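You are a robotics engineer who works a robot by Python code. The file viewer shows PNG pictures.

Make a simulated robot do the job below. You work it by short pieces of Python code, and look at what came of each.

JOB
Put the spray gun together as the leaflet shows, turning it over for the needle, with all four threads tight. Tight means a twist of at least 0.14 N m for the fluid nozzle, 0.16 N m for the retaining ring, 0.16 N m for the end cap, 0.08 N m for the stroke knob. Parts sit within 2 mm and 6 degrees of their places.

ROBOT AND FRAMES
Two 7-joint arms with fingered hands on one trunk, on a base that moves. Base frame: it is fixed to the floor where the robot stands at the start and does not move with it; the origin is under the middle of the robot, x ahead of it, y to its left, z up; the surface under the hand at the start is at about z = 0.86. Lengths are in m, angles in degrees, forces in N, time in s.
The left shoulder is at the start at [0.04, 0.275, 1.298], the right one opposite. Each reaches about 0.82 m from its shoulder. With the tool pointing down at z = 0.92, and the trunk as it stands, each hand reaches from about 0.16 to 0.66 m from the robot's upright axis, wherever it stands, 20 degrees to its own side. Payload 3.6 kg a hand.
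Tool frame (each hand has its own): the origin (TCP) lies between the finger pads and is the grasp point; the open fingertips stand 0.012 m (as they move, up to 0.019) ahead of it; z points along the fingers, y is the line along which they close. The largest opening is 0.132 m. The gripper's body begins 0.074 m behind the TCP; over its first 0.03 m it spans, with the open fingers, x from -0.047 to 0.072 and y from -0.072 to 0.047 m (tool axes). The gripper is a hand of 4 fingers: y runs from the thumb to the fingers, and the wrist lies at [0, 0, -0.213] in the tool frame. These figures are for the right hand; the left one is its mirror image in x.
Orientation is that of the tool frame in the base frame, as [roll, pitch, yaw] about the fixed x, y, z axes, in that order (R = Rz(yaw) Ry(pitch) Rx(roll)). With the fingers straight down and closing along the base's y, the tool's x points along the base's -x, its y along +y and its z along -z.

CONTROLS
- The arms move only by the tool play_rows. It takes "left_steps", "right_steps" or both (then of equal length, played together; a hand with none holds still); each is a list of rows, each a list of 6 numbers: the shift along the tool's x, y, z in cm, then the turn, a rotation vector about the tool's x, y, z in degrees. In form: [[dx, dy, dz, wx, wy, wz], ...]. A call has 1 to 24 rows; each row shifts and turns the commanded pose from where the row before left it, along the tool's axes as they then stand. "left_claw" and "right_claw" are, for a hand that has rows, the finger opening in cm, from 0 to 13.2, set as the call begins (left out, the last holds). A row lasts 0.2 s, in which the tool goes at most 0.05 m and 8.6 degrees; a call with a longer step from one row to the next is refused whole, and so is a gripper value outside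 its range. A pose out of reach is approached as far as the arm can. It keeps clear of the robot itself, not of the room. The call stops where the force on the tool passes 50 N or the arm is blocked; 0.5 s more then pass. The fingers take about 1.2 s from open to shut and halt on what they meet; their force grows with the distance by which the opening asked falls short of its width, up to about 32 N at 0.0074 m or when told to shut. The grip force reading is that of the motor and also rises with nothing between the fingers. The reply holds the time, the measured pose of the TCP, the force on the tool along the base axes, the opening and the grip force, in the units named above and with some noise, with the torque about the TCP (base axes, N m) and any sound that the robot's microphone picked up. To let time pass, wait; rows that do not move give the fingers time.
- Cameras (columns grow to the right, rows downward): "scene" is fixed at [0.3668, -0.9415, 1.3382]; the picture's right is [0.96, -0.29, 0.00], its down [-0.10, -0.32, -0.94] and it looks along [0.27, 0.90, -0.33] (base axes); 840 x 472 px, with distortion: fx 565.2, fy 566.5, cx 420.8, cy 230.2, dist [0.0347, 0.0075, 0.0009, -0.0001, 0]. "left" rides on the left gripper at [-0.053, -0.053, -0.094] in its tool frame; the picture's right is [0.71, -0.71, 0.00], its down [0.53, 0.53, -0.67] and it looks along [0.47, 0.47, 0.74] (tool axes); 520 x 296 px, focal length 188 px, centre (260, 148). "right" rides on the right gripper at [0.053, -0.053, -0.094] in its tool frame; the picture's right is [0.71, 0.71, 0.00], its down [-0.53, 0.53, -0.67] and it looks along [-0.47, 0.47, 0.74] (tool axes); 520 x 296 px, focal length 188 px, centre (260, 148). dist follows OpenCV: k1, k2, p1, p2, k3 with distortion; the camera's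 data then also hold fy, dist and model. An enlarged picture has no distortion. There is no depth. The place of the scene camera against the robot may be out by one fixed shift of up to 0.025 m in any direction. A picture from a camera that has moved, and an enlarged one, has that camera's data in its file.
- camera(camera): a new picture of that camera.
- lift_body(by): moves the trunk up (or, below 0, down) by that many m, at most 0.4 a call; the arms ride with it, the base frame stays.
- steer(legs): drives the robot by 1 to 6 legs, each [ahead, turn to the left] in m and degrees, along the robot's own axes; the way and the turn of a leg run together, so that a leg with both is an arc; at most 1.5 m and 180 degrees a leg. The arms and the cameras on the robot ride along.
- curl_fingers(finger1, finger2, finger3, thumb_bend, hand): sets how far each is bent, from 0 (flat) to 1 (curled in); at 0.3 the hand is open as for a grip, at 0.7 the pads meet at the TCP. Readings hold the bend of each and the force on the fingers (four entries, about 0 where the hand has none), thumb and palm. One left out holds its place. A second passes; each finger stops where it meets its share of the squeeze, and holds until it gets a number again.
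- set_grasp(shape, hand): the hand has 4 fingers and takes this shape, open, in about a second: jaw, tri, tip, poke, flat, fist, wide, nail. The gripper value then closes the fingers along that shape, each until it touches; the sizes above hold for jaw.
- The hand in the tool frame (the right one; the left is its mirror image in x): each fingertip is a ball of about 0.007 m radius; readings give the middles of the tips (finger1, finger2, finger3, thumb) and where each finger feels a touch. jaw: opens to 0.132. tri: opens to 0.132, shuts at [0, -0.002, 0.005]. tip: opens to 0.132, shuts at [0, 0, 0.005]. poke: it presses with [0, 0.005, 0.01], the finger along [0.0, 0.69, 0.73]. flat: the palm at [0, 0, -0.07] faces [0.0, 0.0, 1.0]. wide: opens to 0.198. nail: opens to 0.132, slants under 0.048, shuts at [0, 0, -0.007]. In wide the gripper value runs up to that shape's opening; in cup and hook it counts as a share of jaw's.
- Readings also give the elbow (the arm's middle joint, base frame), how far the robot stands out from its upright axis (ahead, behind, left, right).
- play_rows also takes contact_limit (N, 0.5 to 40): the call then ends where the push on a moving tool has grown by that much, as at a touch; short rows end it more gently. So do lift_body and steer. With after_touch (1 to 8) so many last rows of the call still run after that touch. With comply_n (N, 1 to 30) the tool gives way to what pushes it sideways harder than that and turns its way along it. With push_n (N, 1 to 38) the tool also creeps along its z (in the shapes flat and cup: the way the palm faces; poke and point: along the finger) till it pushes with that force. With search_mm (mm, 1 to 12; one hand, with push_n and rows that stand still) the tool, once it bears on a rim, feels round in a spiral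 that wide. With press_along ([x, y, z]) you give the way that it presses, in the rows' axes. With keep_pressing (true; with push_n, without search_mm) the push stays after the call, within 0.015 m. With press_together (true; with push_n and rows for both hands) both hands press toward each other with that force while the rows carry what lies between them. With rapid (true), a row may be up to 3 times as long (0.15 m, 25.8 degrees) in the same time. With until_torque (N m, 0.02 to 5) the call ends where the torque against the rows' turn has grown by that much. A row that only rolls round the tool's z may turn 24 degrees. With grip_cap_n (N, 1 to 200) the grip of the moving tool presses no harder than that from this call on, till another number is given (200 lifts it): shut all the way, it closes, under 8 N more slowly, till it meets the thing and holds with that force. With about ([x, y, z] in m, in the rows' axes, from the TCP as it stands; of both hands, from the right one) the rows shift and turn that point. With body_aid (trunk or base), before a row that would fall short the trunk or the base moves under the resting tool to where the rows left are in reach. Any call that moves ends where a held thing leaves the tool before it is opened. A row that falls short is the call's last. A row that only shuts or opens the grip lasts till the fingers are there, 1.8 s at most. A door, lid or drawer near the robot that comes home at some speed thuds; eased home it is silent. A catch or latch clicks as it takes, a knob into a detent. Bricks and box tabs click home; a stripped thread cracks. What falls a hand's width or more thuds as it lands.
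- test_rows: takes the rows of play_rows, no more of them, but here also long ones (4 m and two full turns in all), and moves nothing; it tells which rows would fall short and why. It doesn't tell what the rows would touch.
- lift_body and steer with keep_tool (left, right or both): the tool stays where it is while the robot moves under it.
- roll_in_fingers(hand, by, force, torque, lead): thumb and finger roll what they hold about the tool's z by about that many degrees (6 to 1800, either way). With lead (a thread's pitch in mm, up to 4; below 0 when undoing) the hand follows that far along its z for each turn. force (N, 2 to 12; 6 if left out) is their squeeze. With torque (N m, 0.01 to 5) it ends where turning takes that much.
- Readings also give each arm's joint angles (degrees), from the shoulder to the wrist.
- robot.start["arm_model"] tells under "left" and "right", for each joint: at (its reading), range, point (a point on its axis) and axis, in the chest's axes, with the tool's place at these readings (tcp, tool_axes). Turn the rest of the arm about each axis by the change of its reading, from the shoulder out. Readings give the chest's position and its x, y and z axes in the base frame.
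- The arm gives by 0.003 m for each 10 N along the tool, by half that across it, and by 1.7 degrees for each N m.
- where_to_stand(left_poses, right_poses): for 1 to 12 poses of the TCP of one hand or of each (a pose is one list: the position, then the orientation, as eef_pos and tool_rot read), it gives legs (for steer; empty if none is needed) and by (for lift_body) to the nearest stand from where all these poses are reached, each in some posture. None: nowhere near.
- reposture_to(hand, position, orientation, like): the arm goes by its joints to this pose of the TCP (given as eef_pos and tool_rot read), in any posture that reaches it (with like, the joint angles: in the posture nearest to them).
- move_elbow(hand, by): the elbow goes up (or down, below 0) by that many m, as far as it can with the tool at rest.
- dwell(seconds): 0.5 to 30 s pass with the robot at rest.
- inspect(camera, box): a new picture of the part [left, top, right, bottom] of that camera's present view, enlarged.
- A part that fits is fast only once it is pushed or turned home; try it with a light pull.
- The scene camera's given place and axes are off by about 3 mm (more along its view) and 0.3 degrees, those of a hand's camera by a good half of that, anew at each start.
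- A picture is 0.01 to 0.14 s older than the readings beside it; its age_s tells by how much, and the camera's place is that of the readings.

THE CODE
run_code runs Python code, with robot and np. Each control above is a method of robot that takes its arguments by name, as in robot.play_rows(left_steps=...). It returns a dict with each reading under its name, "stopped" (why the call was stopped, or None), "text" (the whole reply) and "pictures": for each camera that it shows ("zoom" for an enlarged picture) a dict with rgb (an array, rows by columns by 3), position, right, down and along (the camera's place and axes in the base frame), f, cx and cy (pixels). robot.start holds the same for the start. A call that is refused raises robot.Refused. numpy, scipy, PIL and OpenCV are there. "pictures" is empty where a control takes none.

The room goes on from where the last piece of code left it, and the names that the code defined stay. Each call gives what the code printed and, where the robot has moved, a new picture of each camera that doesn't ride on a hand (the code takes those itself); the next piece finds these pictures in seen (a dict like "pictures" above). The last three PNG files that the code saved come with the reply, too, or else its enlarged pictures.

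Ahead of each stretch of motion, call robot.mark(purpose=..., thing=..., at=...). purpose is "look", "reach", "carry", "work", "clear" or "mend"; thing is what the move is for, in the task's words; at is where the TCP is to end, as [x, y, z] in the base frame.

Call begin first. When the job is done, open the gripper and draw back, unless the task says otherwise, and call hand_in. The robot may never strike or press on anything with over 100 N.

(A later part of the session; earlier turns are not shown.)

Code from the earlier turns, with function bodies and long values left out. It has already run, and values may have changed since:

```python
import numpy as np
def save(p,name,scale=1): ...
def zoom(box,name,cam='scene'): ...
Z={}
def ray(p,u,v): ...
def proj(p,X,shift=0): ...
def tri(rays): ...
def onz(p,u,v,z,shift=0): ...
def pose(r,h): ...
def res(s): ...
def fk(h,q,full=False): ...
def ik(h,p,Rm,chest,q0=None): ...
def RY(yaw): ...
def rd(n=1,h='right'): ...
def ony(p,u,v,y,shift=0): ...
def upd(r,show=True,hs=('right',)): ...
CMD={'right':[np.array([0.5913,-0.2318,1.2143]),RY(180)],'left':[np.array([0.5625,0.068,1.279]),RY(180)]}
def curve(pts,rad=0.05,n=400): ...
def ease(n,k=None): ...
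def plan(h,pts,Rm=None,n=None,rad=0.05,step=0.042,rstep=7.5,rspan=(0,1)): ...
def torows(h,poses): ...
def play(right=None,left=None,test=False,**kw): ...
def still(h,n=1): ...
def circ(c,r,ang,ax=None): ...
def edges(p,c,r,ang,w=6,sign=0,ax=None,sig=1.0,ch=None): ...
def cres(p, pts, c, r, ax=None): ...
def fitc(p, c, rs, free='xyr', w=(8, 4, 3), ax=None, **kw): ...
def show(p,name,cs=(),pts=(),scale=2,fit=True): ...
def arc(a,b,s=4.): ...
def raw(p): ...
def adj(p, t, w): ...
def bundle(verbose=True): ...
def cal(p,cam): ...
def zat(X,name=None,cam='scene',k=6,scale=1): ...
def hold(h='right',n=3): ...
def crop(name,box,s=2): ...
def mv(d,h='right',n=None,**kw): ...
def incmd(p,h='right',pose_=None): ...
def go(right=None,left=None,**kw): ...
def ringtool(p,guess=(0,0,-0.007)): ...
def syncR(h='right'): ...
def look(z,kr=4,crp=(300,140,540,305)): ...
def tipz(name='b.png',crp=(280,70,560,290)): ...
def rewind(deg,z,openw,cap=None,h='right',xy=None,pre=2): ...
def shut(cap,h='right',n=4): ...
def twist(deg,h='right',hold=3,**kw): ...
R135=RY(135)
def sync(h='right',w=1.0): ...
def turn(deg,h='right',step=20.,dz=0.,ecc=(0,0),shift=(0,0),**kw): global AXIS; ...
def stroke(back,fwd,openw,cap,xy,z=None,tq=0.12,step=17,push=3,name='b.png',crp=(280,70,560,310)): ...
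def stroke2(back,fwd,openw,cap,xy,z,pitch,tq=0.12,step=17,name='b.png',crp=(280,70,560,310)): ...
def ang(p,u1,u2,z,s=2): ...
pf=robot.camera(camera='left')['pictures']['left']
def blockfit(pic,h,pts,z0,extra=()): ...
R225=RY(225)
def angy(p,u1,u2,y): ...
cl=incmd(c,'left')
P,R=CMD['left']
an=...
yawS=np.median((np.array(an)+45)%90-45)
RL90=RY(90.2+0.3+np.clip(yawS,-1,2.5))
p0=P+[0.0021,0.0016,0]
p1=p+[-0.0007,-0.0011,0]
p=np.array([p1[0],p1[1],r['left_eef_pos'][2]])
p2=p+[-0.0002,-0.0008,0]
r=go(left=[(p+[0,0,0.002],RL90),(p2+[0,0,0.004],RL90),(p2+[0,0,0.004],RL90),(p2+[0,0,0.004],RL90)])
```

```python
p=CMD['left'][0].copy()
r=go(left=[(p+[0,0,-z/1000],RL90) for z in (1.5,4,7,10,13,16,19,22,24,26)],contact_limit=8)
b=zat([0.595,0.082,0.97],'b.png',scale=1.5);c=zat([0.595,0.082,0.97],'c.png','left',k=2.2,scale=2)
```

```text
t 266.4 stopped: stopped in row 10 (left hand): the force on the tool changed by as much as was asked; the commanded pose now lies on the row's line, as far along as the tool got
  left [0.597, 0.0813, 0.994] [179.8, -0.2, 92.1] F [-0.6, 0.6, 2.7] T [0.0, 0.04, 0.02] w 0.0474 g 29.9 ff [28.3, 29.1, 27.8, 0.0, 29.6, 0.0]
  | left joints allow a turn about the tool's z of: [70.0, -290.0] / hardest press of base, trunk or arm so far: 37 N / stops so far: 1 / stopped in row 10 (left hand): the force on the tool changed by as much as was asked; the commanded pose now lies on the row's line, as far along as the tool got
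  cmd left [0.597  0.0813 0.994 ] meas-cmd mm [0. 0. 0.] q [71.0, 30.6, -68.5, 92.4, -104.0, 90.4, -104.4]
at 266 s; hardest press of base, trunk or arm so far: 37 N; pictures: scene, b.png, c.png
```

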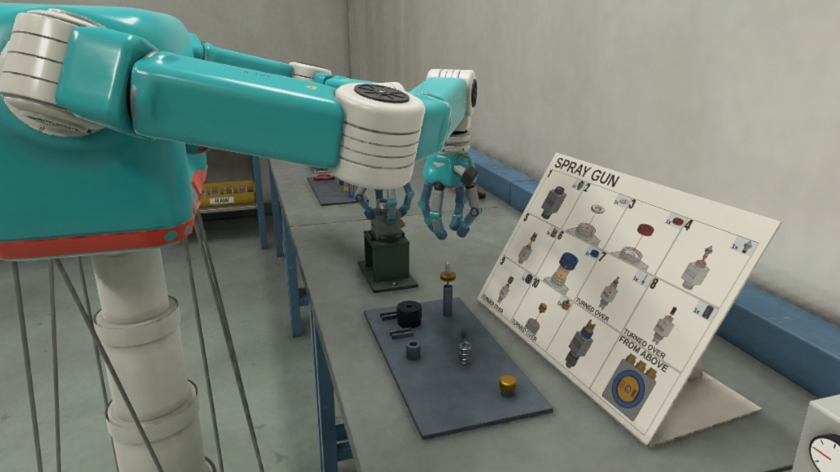

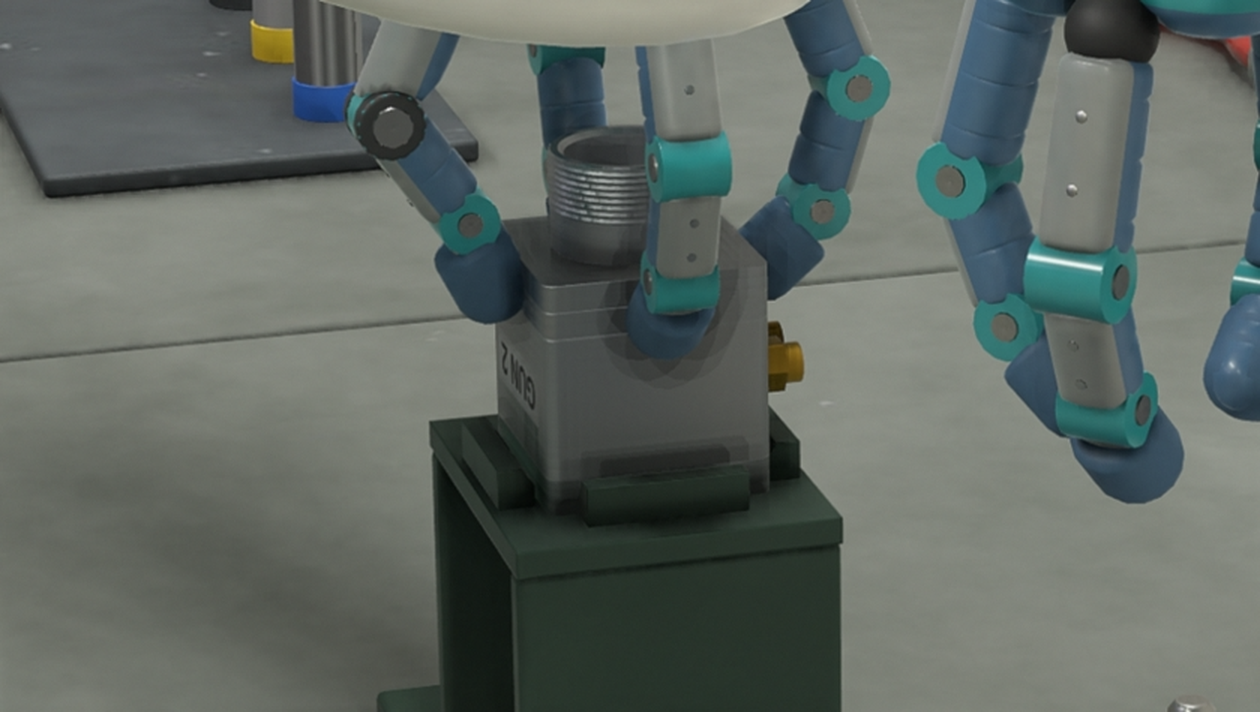

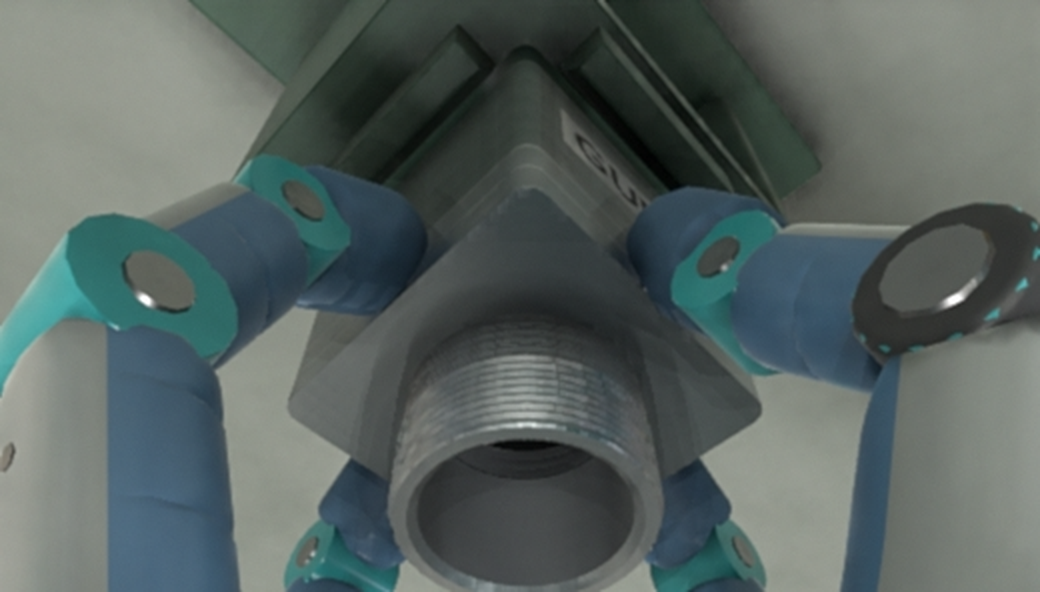

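```python
robot.mark(purpose='clear',thing='spray gun body',at=[0.47,0.27,1.17])
for yaw in (10,20,30):
    PP=np.array([0.47,0.27,1.17]);q,e=ik('left',PP,RY(yaw),np.array([0.15,0,1.269]),[90,50,-70,100,-80,80,-150])
    pv=incmd(pf,'left',(PP,RY(yaw)));print(yaw,np.round(q),round(e,1),proj(pv,[0.595,0.082,1.02]),proj(pv,[0.595,0.082,1.10]))
p=np.array([*p[:2],r['left_eef_pos'][2]]);CMD['left']=[p.copy(),RL90]
r=go(left=[(p+[0,0,z/1000],RL90) for z in (0,0,1,8,24,46,66,80)],left_claw=8.0,grip_cap_n=200)
sync('left')
c=zat([0.595,0.082,1.0],'c.png','left',k=4,scale=2);Z['bore_l']=incmd(c,'left')
b=zat([0.595,0.082,0.99],'b.png',scale=1.5);Z['bore_s']=b
```

```text
10 [  62.   62.  -30.  135.  -75.  115. -172.] 29.0 [219.4398 172.9905] [211.7335 209.7987]
20 [  59.   65.  -29.  131.  -77.  114. -172.] 0.0 [199.7862 167.0339] [187.9018 204.0929]
30 [  83.   80.  -61.  132.  -71.   92. -168.] 0.0 [179.8398 158.4538] [163.1549 195.7486]
t 270.2 stopped: None
  left [0.5949, 0.0804, 1.0726] [179.7, -0.3, 92.1] F [0.0, -0.4, -0.2] T [-0.02, 0.0, -0.01] w 0.0798 g 0.1 ff [0.0, 0.0, 0.1, 0.1, 0.0, 0.0]
  | left joints allow a turn about the tool's z of: [70.0, -280.0] / hardest press of base, trunk or arm so far: 37 N / stops so far: 1
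  cmd left [0.5957 0.0805 1.074 ] meas-cmd mm [-0.8 -0.1 -1.4] q [77.8, 32.9, -63.8, 94.9, -96.6, 96.8, -102.5]
at 270 s; hardest press of base, trunk or arm so far: 37 N; pictures: scene, c.png, b.png
```

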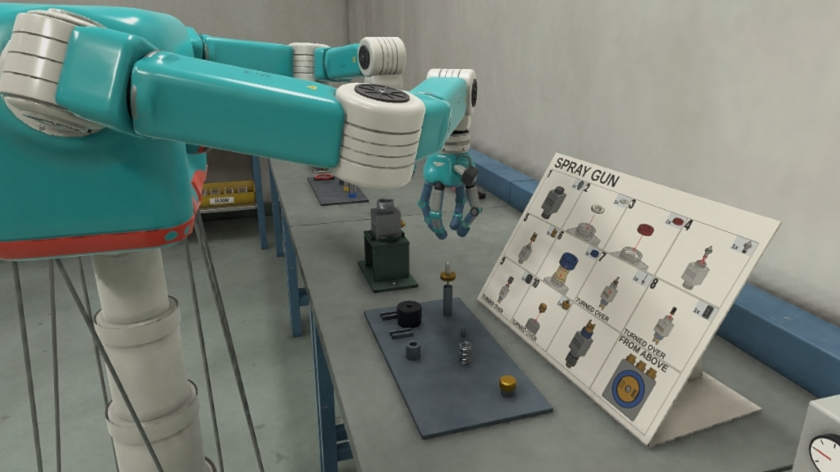

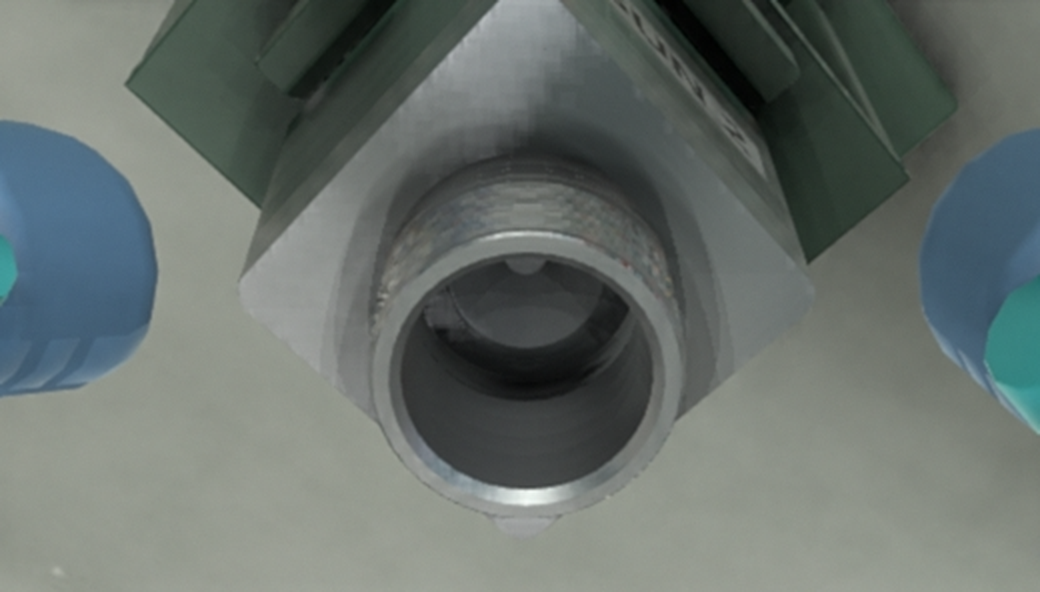

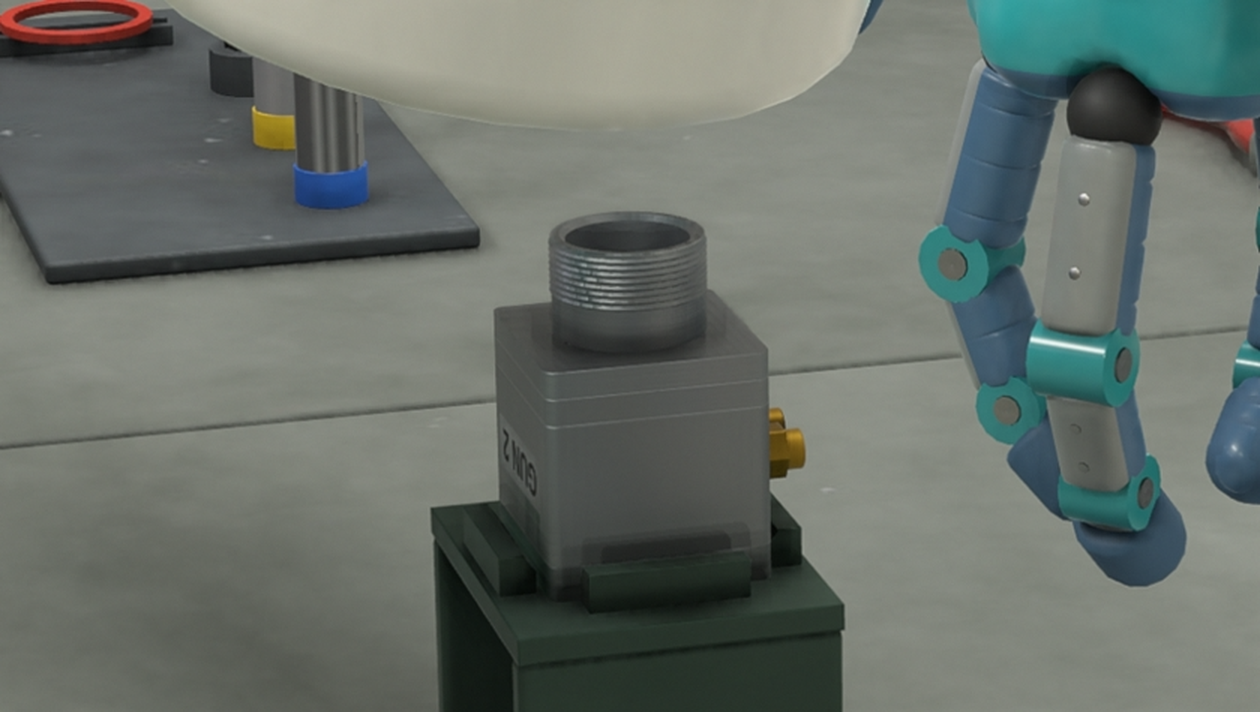

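```python
pa=zat([0.652,-0.130,0.945],'a.png','right',k=3,scale=2)
pb=zat([0.652,-0.130,0.935],'b.png')
p=robot.camera(camera='scene')['pictures']['scene'];save(p,'c.png',1.3)
```

```text
at 270 s; hardest press of base, trunk or arm so far: 37 N; pictures: a.png, b.png, c.png
```

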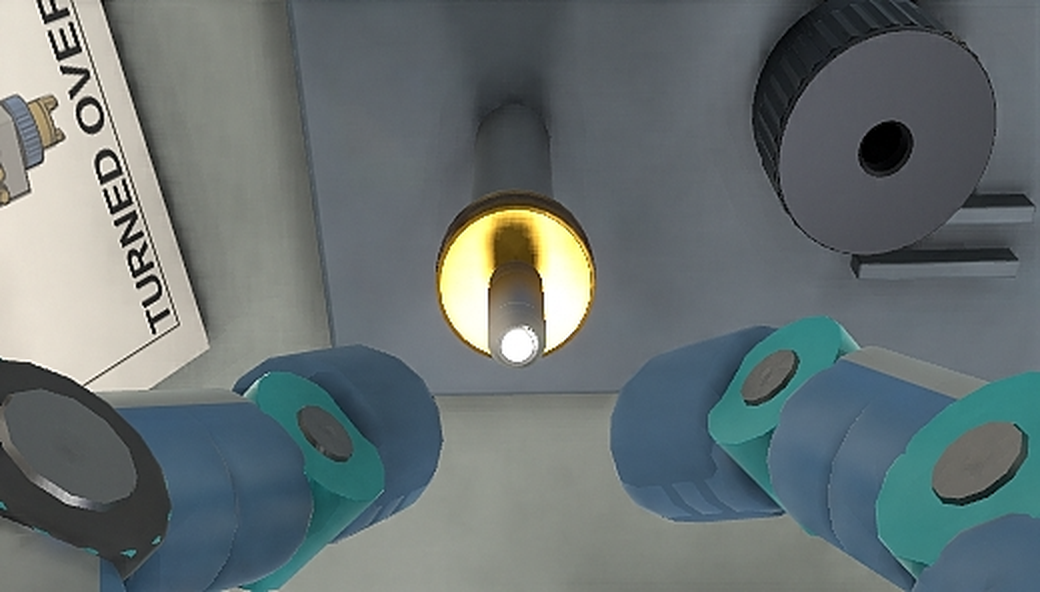

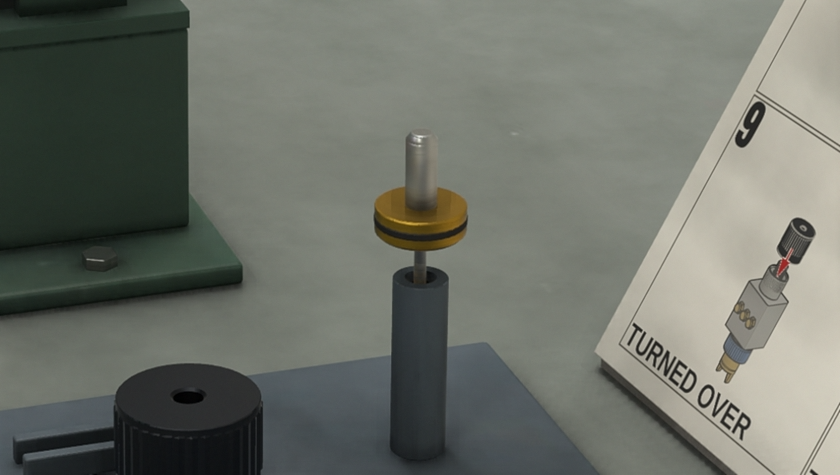

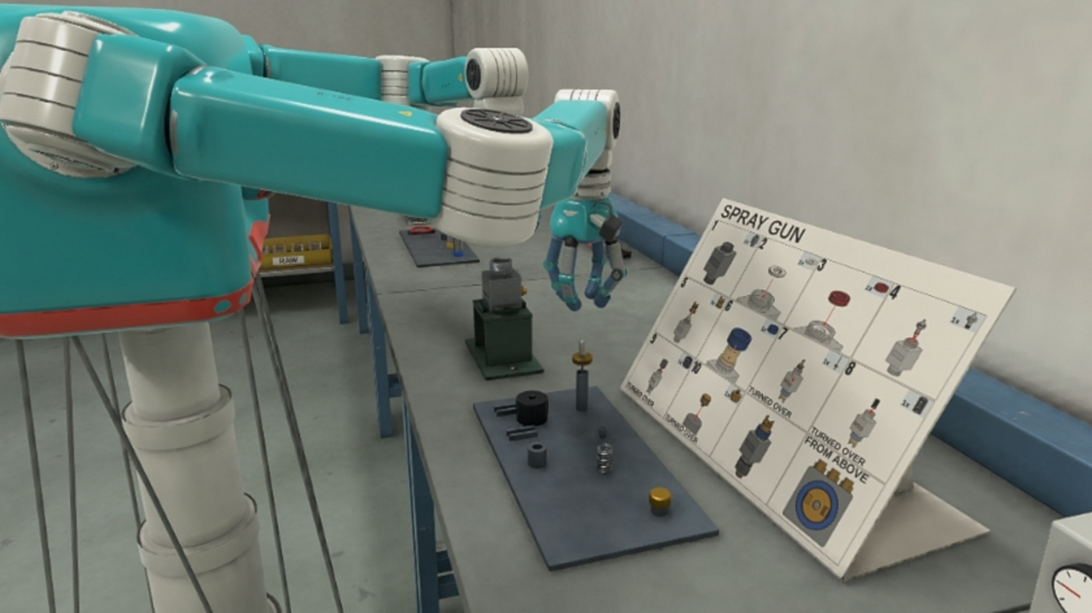

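```python
r=robot.inspect(camera='scene',box=[580,245,740,335])['pictures']['zoom'];save(r,'a.png',1.3)
r=robot.inspect(camera='scene',box=[470,260,610,345])['pictures']['zoom'];save(r,'b.png',1.3)
q=incmd(pa)
for nm,(u,v),z in [('tailtop',(518/2,345/2),0.9668),('piston',(516/2,283/2),0.948)]:
    print(nm,onz(q,u,v,z), onz(pa,u,v,z))
X,e=tri([ray(q,518/2,345/2),ray(pb,421.5,134)]);print(X,e)
for v,z in [(134,0),(208,0),(275,0),(455,0)]:
    pass
print(proj(pb,[0.652,-0.1302,0.9668]),proj(pb,[0.652,-0.1302,0.948]),proj(pb,[0.652,-0.1302,0.929]),proj(pb,[0.652,-0.1302,0.868]))
```

```text
tailtop [ 0.6535 -0.13    0.9668] [ 0.652  -0.1327  0.9668]
piston [ 0.6537 -0.1315  0.948 ] [ 0.6523 -0.1341  0.948 ]
[ 0.6529 -0.1293  0.9658] [np.float64(0.0006330850232135463), np.float64(0.0006330850232136313)]
[422.1012 132.9853] [421.0187 195.1711] [419.9392 257.1829] [416.569  450.7883]
at 270 s; hardest press of base, trunk or arm so far: 37 N; pictures: a.png, b.png
```

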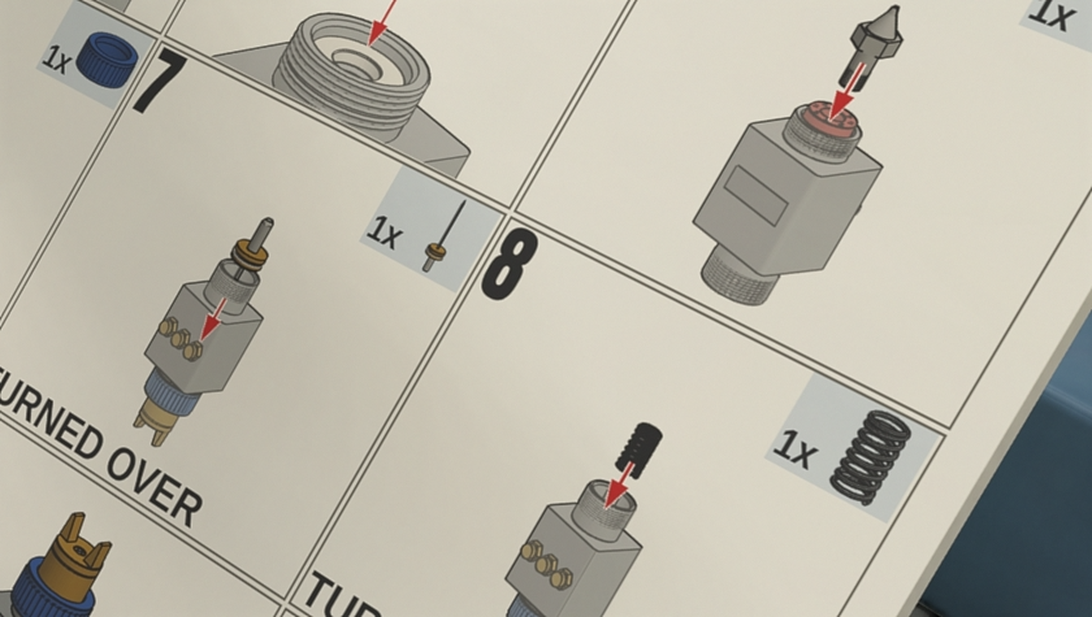

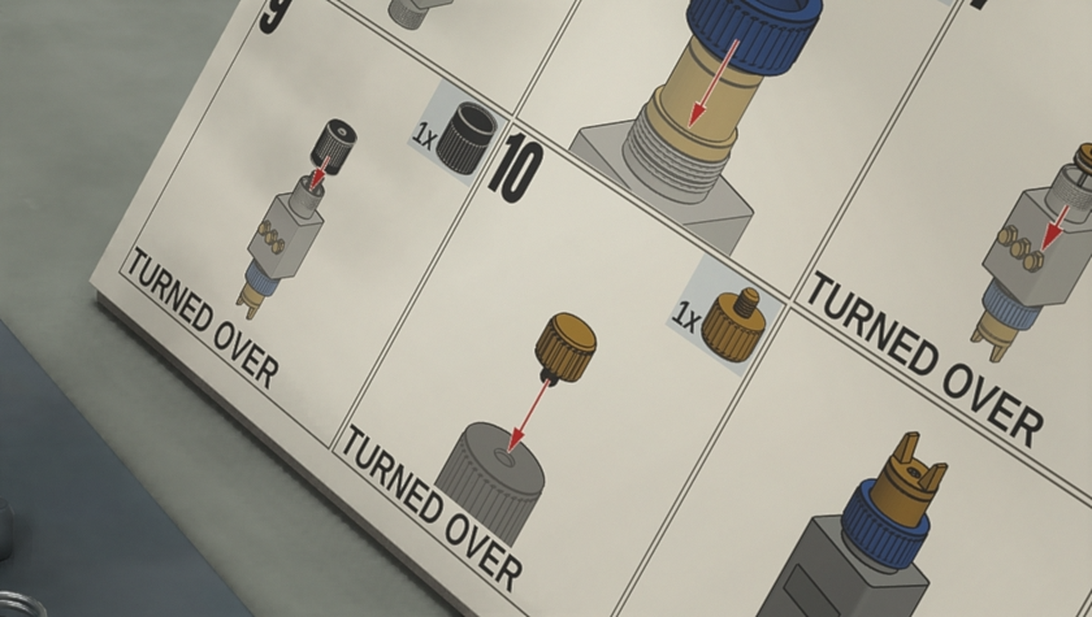

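```python
robot.mark(purpose='reach',thing='needle',at=[0.653,-0.130,0.9675])
L=plan('left',[[0.585,0.095,1.11],[0.47,0.29,1.17]],RY(88),rad=0.04)
n=len(L)
Rr=plan('right',[0.6530,-0.1300,0.9675],R225,n=n)
print(n)
r=go(right=Rr,left=L,right_claw=2.2)
pa=zat([0.652,-0.130,0.960],'a.png','right',k=3,scale=2)
pb=zat([0.652,-0.130,0.945],'b.png')
```

```text
10
t 272.7 stopped: None
  right [0.6516, -0.1292, 0.9663] [179.9, 0.0, -134.8] F [-0.7, 0.4, 0.1] T [-0.01, -0.04, 0.0] w 0.0229 g 0.0 ff [0.0, 0.0, 0.0, 0.1, 0.1, 0.1]
  left [0.469, 0.2907, 1.1673] [-180.0, 0.1, 88.2] F [0.0, -0.2, -0.3] T [-0.02, 0.0, 0.04] w 0.0798 g 0.1 ff [0.1, 0.0, 0.1, 0.0, 0.1, 0.1]
  | left joints allow a turn about the tool's z of: [60.0, -290.0] / right joints allow a turn about the tool's z of: [270.0, -90.0] / hardest press of base, trunk or arm so far: 37 N / stops so far: 1
  cmd right [ 0.653  -0.13    0.9675] meas-cmd mm [-1.4  0.8 -1.2] q [67.1, 31.6, -64.6, 80.2, 72.9, -89.1, -76.5]
  cmd left [0.47 0.29 1.17] meas-cmd mm [-1.   0.7 -2.7] q [70.9, 81.2, -47.4, 132.5, -72.4, 97.9, -112.3]
at 273 s; hardest press of base, trunk or arm so far: 37 N; pictures: scene, a.png, b.png
```

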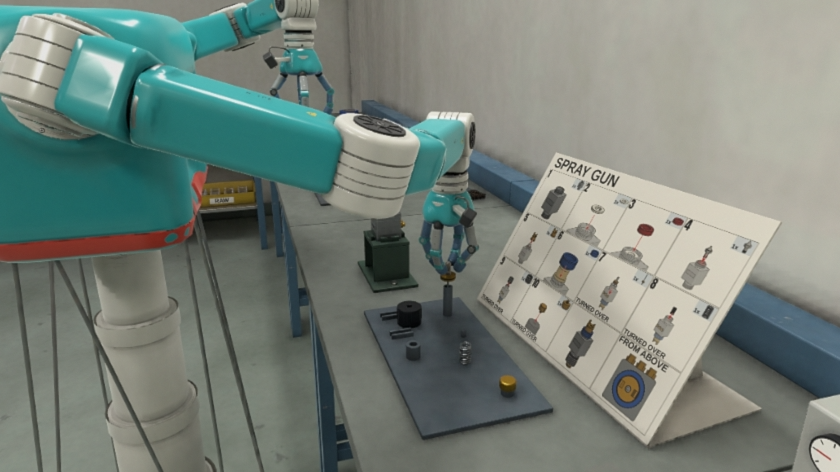

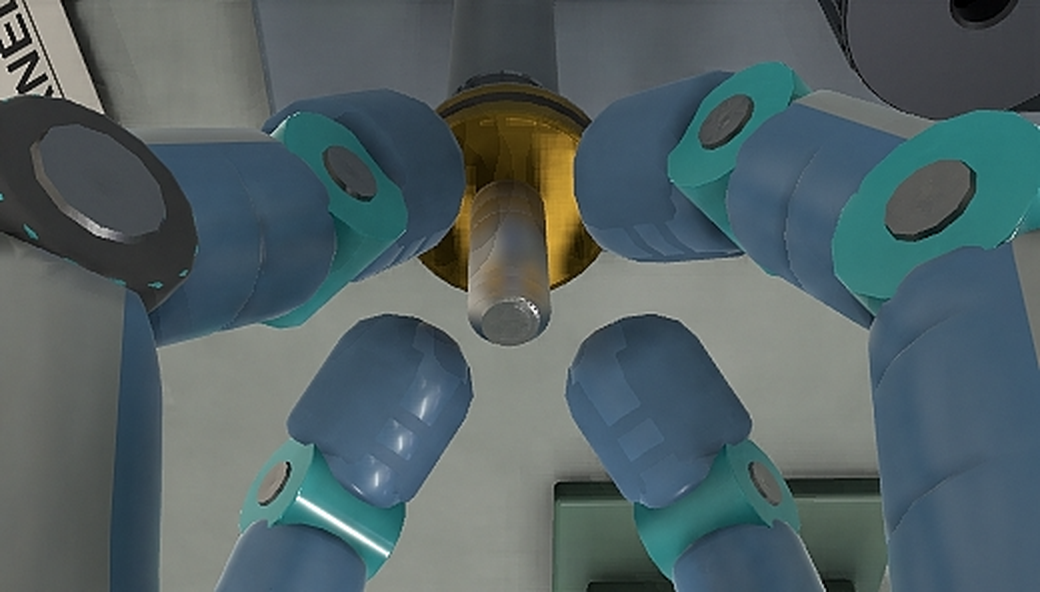

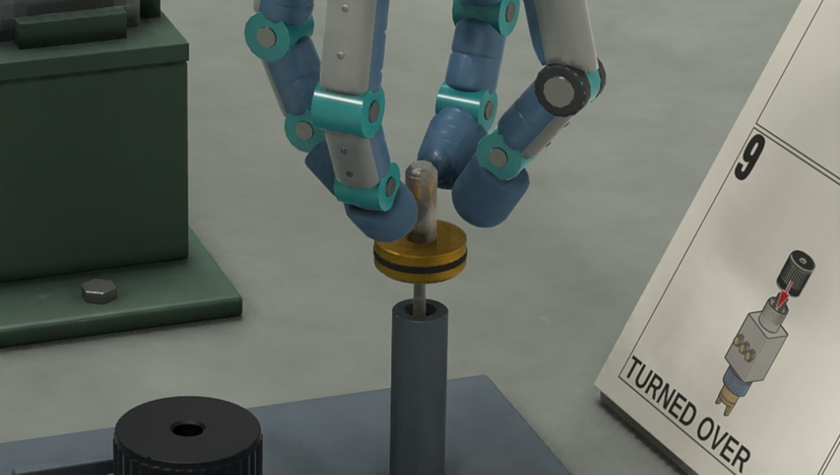

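```python
q=incmd(pa);print(onz(q,510/2,320/2,0.9668), proj(q,[0.653,-0.130,0.9668])*2)
P=plan('right',[0.6538,-0.1300,0.9675],R225,n=2)
r=go(right=P+[P[-1]]*4,right_claw=0,grip_cap_n=9)
print(r.get('right_touch'),r['right_fingertips'])
pa=zat([0.652,-0.130,0.960],'a.png','right',k=3,scale=2)
pb=zat([0.652,-0.130,0.945],'b.png')
```

```text
[ 0.6541 -0.1303  0.9668] [519.8725 322.2307]
t 275.0 stopped: None
  right [0.6529, -0.1304, 0.966] [179.9, 0.0, -134.8] F [0.0, -0.1, -0.6] T [0.03, 0.0, 0.01] w 0.0052 g 8.8 ff [7.4, 8.4, 9.0, 0.1, 7.3, 0.0]
  | right joints allow a turn about the tool's z of: [270.0, -90.0] / hardest press of base, trunk or arm so far: 37 N / stops so far: 1
  cmd right [ 0.6538 -0.13    0.9675] meas-cmd mm [-0.9 -0.4 -1.5] q [67.1, 31.6, -64.6, 79.9, 72.9, -89.0, -76.8]
[[0.0031, 0.0001, 0.0045], [-0.0006, 0.0051, 0.0047], [-0.0063, 0.0013, 0.0046], [-0.0005, -0.0038, 0.0049]] [[0.007, 0.0, 0.0051], [0.0001, 0.0082, 0.0046], [-0.0101, -0.0002, 0.0053], [-0.0006, -0.0079, 0.0045]]
at 275 s; hardest press of base, trunk or arm so far: 37 N; pictures: scene, a.png, b.png
```

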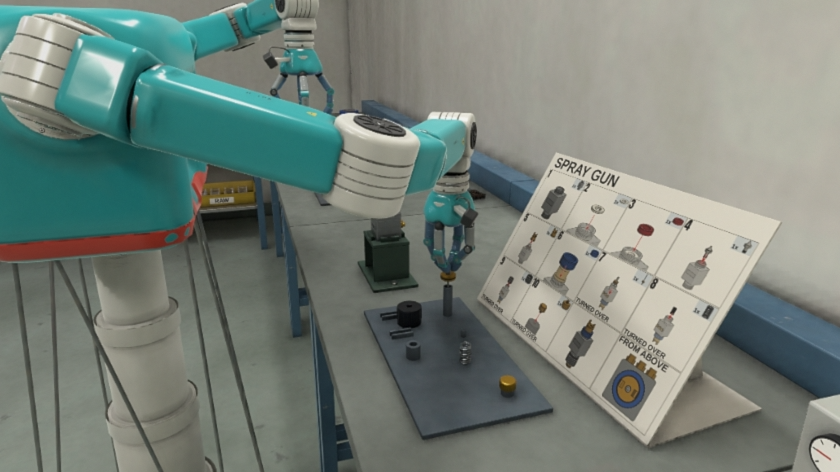

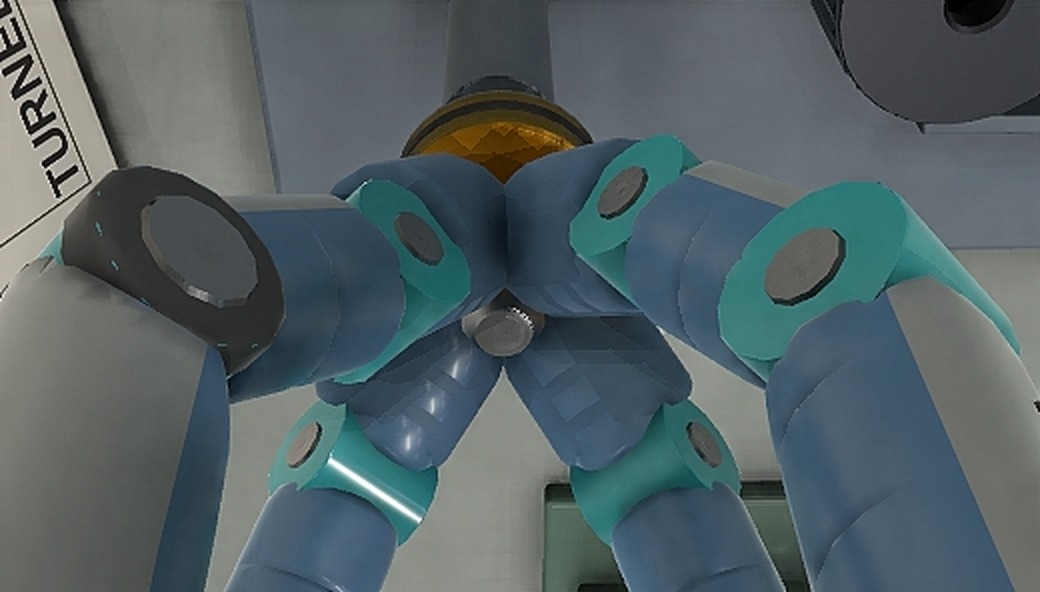

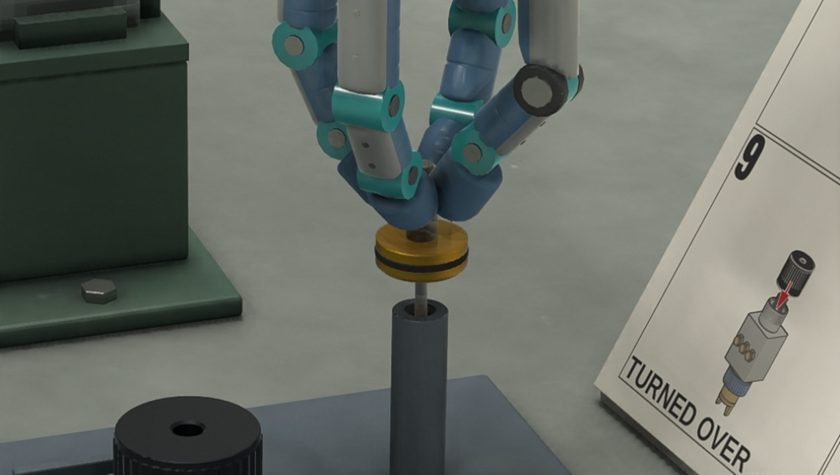

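```python
robot.mark(purpose='carry',thing='needle',at=[0.5957,0.0812,1.03])
P=plan('right',[[0.6538,-0.1300,1.075],[0.625,-0.03,1.14],[0.5957,0.0812,1.135]],R135,rad=0.03,step=0.026,rspan=(0.3,1))
print(len(P));print(np.round([p[0] for p in P],4))
r=go(right=P)
print(r.get('right_touch'))
pa=zat([0.5957,0.0812,1.03],'a.png','right',k=5,scale=2)
pb=zat([0.5957,0.0812,1.06],'b.png')
```

```text
21
[[ 0.6538 -0.13    0.9713]
 [ 0.6538 -0.13    0.9805]
 [ 0.6538 -0.13    0.995 ]
 [ 0.6538 -0.13    1.0139]
 [ 0.6538 -0.13    1.0328]
 [ 0.6537 -0.1297  1.0517]
 [ 0.6523 -0.1247  1.0698]
 [ 0.6491 -0.1136  1.0846]
 [ 0.6448 -0.0987  1.0953]
 [ 0.6404 -0.0833  1.1053]
 [ 0.6359 -0.0679  1.1154]
 [ 0.6315 -0.0525  1.1253]
 [ 0.6268 -0.0361  1.1334]
 [ 0.622  -0.0184  1.1379]
 [ 0.6171 -0.0002  1.1387]
 [ 0.6123  0.0181  1.1378]
 [ 0.6075  0.0363  1.137 ]
 [ 0.6027  0.0546  1.1362]
 [ 0.599   0.0687  1.1356]
 [ 0.5967  0.0775  1.1352]
 [ 0.5957  0.0812  1.135 ]]
t 279.7 stopped: None
  right [0.5956, 0.0803, 1.1331] [-179.9, 0.1, 134.9] F [-0.2, -0.5, -0.8] T [0.0, 0.04, -0.02] w 0.0055 g 9.4 ff [7.4, 8.8, 9.7, 0.0, 7.0, 0.1]
  | right joints allow a turn about the tool's z of: [140.0, -200.0] / hardest press of base, trunk or arm so far: 37 N / stops so far: 1
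  cmd right [0.5957 0.0812 1.135 ] meas-cmd mm [-0.1 -0.9 -1.9] q [94.1, 6.3, -62.7, 63.2, 85.9, -98.9, 29.7]
[[0.0034, 0.0011, 0.0055], [-0.001, 0.0049, 0.0051], [-0.006, 0.0003, 0.0048], [-0.0003, -0.0031, 0.0041]]
at 280 s; hardest press of base, trunk or arm so far: 37 N; pictures: scene, a.png, b.png
```

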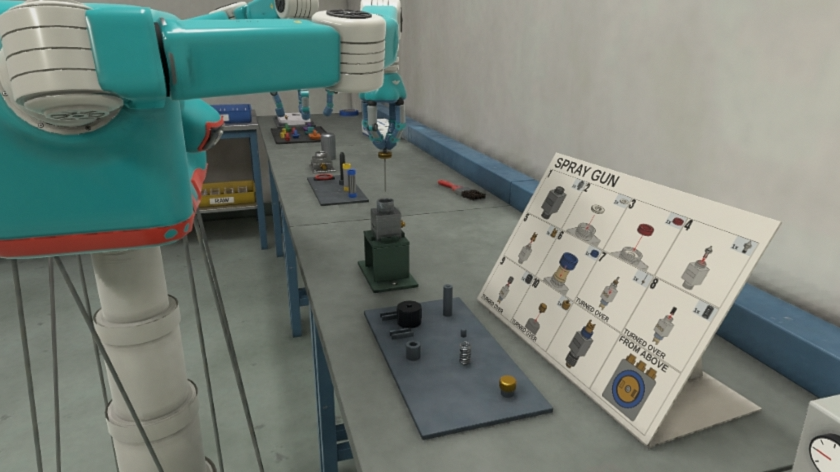

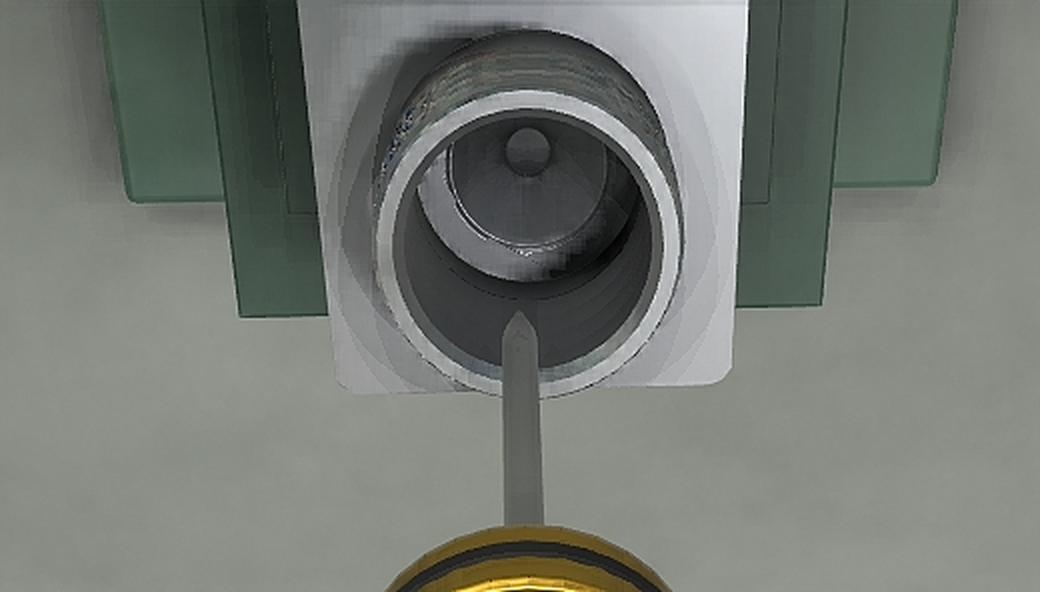

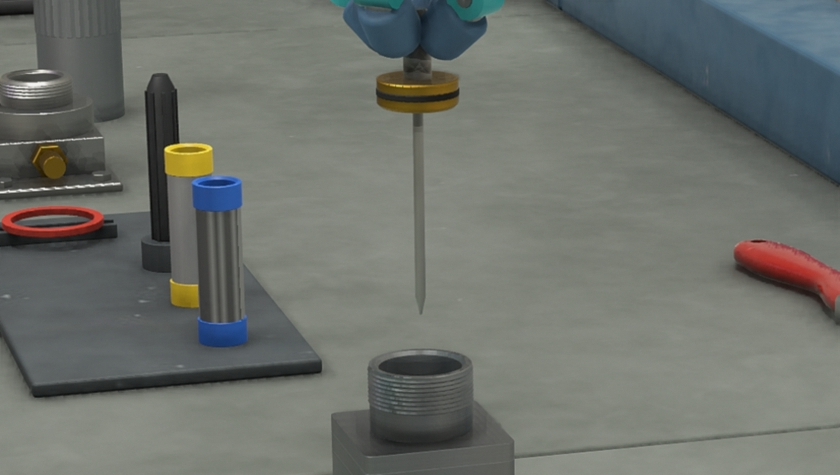

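```python
q=incmd(pa)
print('tip',onz(q,519.5/2,310/2,1.034),'piston',onz(q,528/2,660/2,1.108))
c,rr=fitc(q,[0.5957,0.0812,1.016],[(0.0168,0,arc(-60,60),0)],free='xyr') if False else (None,None)
print('rim',onz(q,528/2,243/2,1.016),'hole',onz(q,528/2,152/2,0.985))
for z in (1.0,0.995,0.99,0.985,0.98,0.975): print(z,proj(q,[0.5957,0.0812,z])*2)
print('rim proj',proj(q,[0.5957,0.0812,1.016])*2)
for z in (1.016,1.034,1.108,1.134): print(z,proj(pb,[0.5957,0.0812,z]))
```

```text
tip [0.5962 0.0803 1.034 ] piston [0.5932 0.0809 1.108 ]
rim [0.5958 0.0813 1.016 ] hole [0.5958 0.0814 0.985 ]
1.0 [526.5445 192.9843]
0.995 [526.3724 178.6016]
0.99 [526.206  164.6875]
0.985 [526.0448 151.2197]
0.98 [525.8888 138.1768]
0.975 [525.7376 125.5392]
rim proj [527.1364 242.4504]
1.016 [422.3155 369.1436]
1.034 [421.1425 315.5977]
1.108 [416.1811  89.1124]
1.134 [414.3828   7.02  ]
at 280 s; hardest press of base, trunk or arm so far: 37 N; pictures: none, as the robot has not moved
```

```python
for z in (0.998,0.996,0.994,0.992,0.990): print(z,proj(q,[0.5958+0.0133,0.0813,z])*2)
P=plan('right',[[0.5951,0.0818,1.115],[0.5951,0.0818,1.029]],R135,rad=0.01,step=0.009)
print(len(P))
r=go(right=P,contact_limit=4)
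print(r.get('right_touch'))
pa=zat([0.5957,0.0812,1.016],'a.png','right',k=3,scale=2)
pb=tipz('b.png')
```

```text
0.998 [526.9857 300.4373]
0.996 [526.9165 294.2014]
0.994 [526.8482 288.0446]
0.992 [526.7807 281.9656]
0.99 [526.7141 275.9629]
15
t 284.8 stopped: None
  right [0.5956, 0.0831, 1.0277] [-180.0, 0.2, 135.1] F [-0.3, -0.8, -0.7] T [-0.02, 0.04, 0.02] w 0.0054 g 8.8 ff [6.2, 9.3, 9.7, 0.1, 7.6, 0.0]
  | right joints allow a turn about the tool's z of: [140.0, -200.0] / hardest press of base, trunk or arm so far: 37 N / stops so far: 1
  cmd right [0.5951 0.0818 1.029 ] meas-cmd mm [ 0.5  1.3 -1.3] q [85.2, 3.7, -70.3, 62.7, 80.3, -89.6, 29.1]
[[0.0033, 0.0013, 0.0052], [-0.0009, 0.0052, 0.0045], [-0.0053, 0.0016, 0.0049], [0.0, -0.0034, 0.0053]]
at 285 s; hardest press of base, trunk or arm so far: 37 N; pictures: scene, a.png, b.png
```

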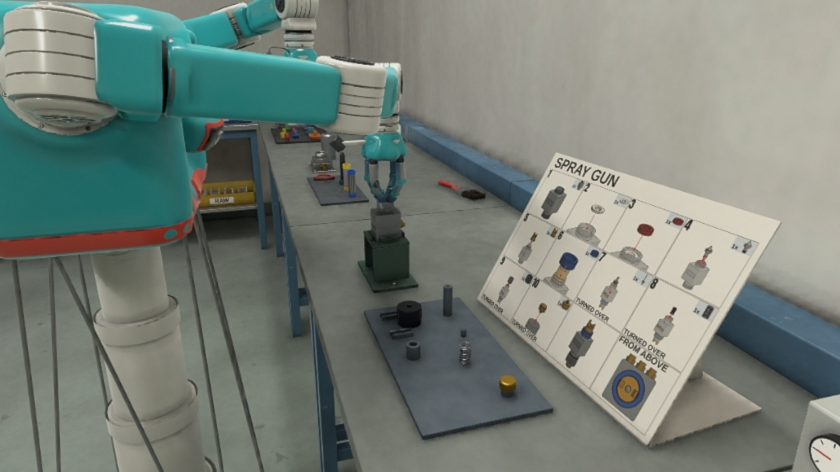

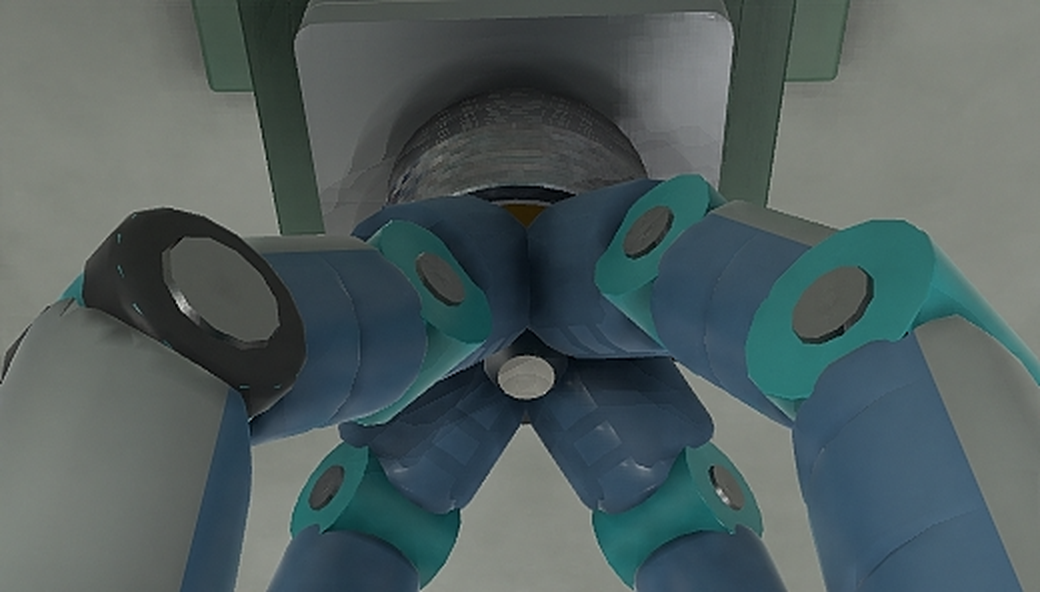

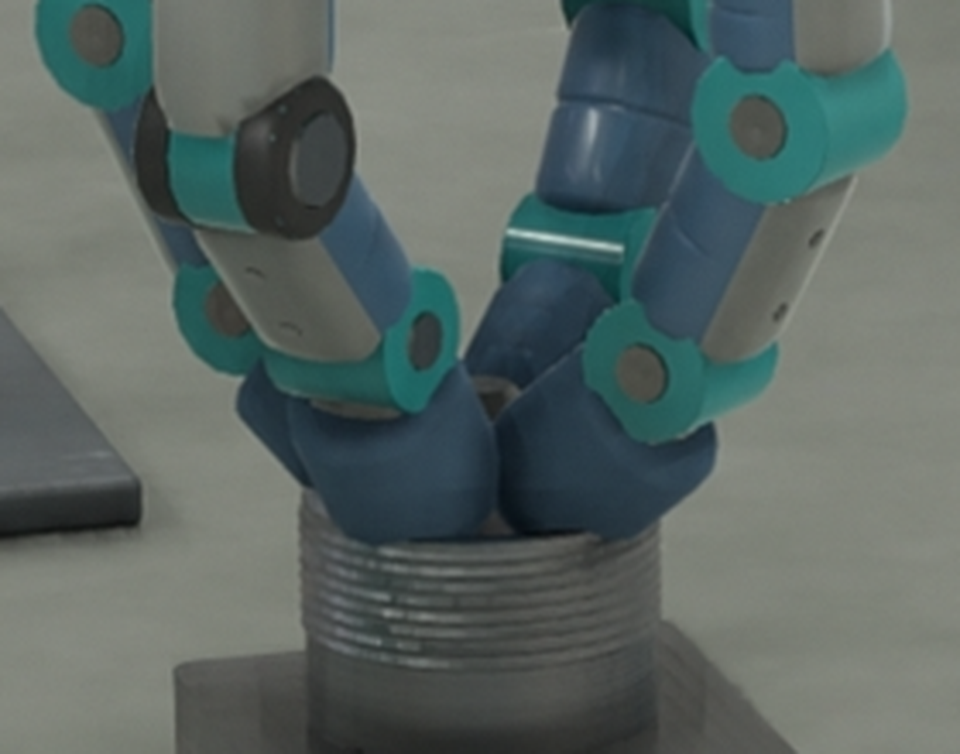

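```python
robot.mark(purpose='clear',thing='needle',at=[0.5951,0.0818,1.05])
P=still('right',2)+plan('right',[0.5951,0.0818,1.05],R135,n=3)
r=go(right=P,right_claw=3.2,grip_cap_n=200)
pa=zat([0.5957,0.0812,1.016],'a.png','right',k=4,scale=2)
pb=tipz('b.png')
print(proj(pb,[0.5957,0.0812,1.016]))
```

```text
t 286.9 stopped: None
  right [0.5948, 0.081, 1.0482] [-180.0, 0.2, 135.1] F [1.0, -0.3, -0.7] T [-0.01, -0.02, 0.01] w 0.0327 g 0.1 ff [0.0, 0.0, 0.0, 0.1, 0.0, 0.0]
  | right joints allow a turn about the tool's z of: [140.0, -200.0] / hardest press of base, trunk or arm so far: 37 N / stops so far: 1
  cmd right [0.5951 0.0818 1.05  ] meas-cmd mm [-0.3 -0.8 -1.8] q [86.7, 4.6, -68.7, 63.9, 81.3, -91.6, 29.6]
[421.8155 219.6436]
at 287 s; hardest press of base, trunk or arm so far: 37 N; pictures: scene, a.png, b.png
```

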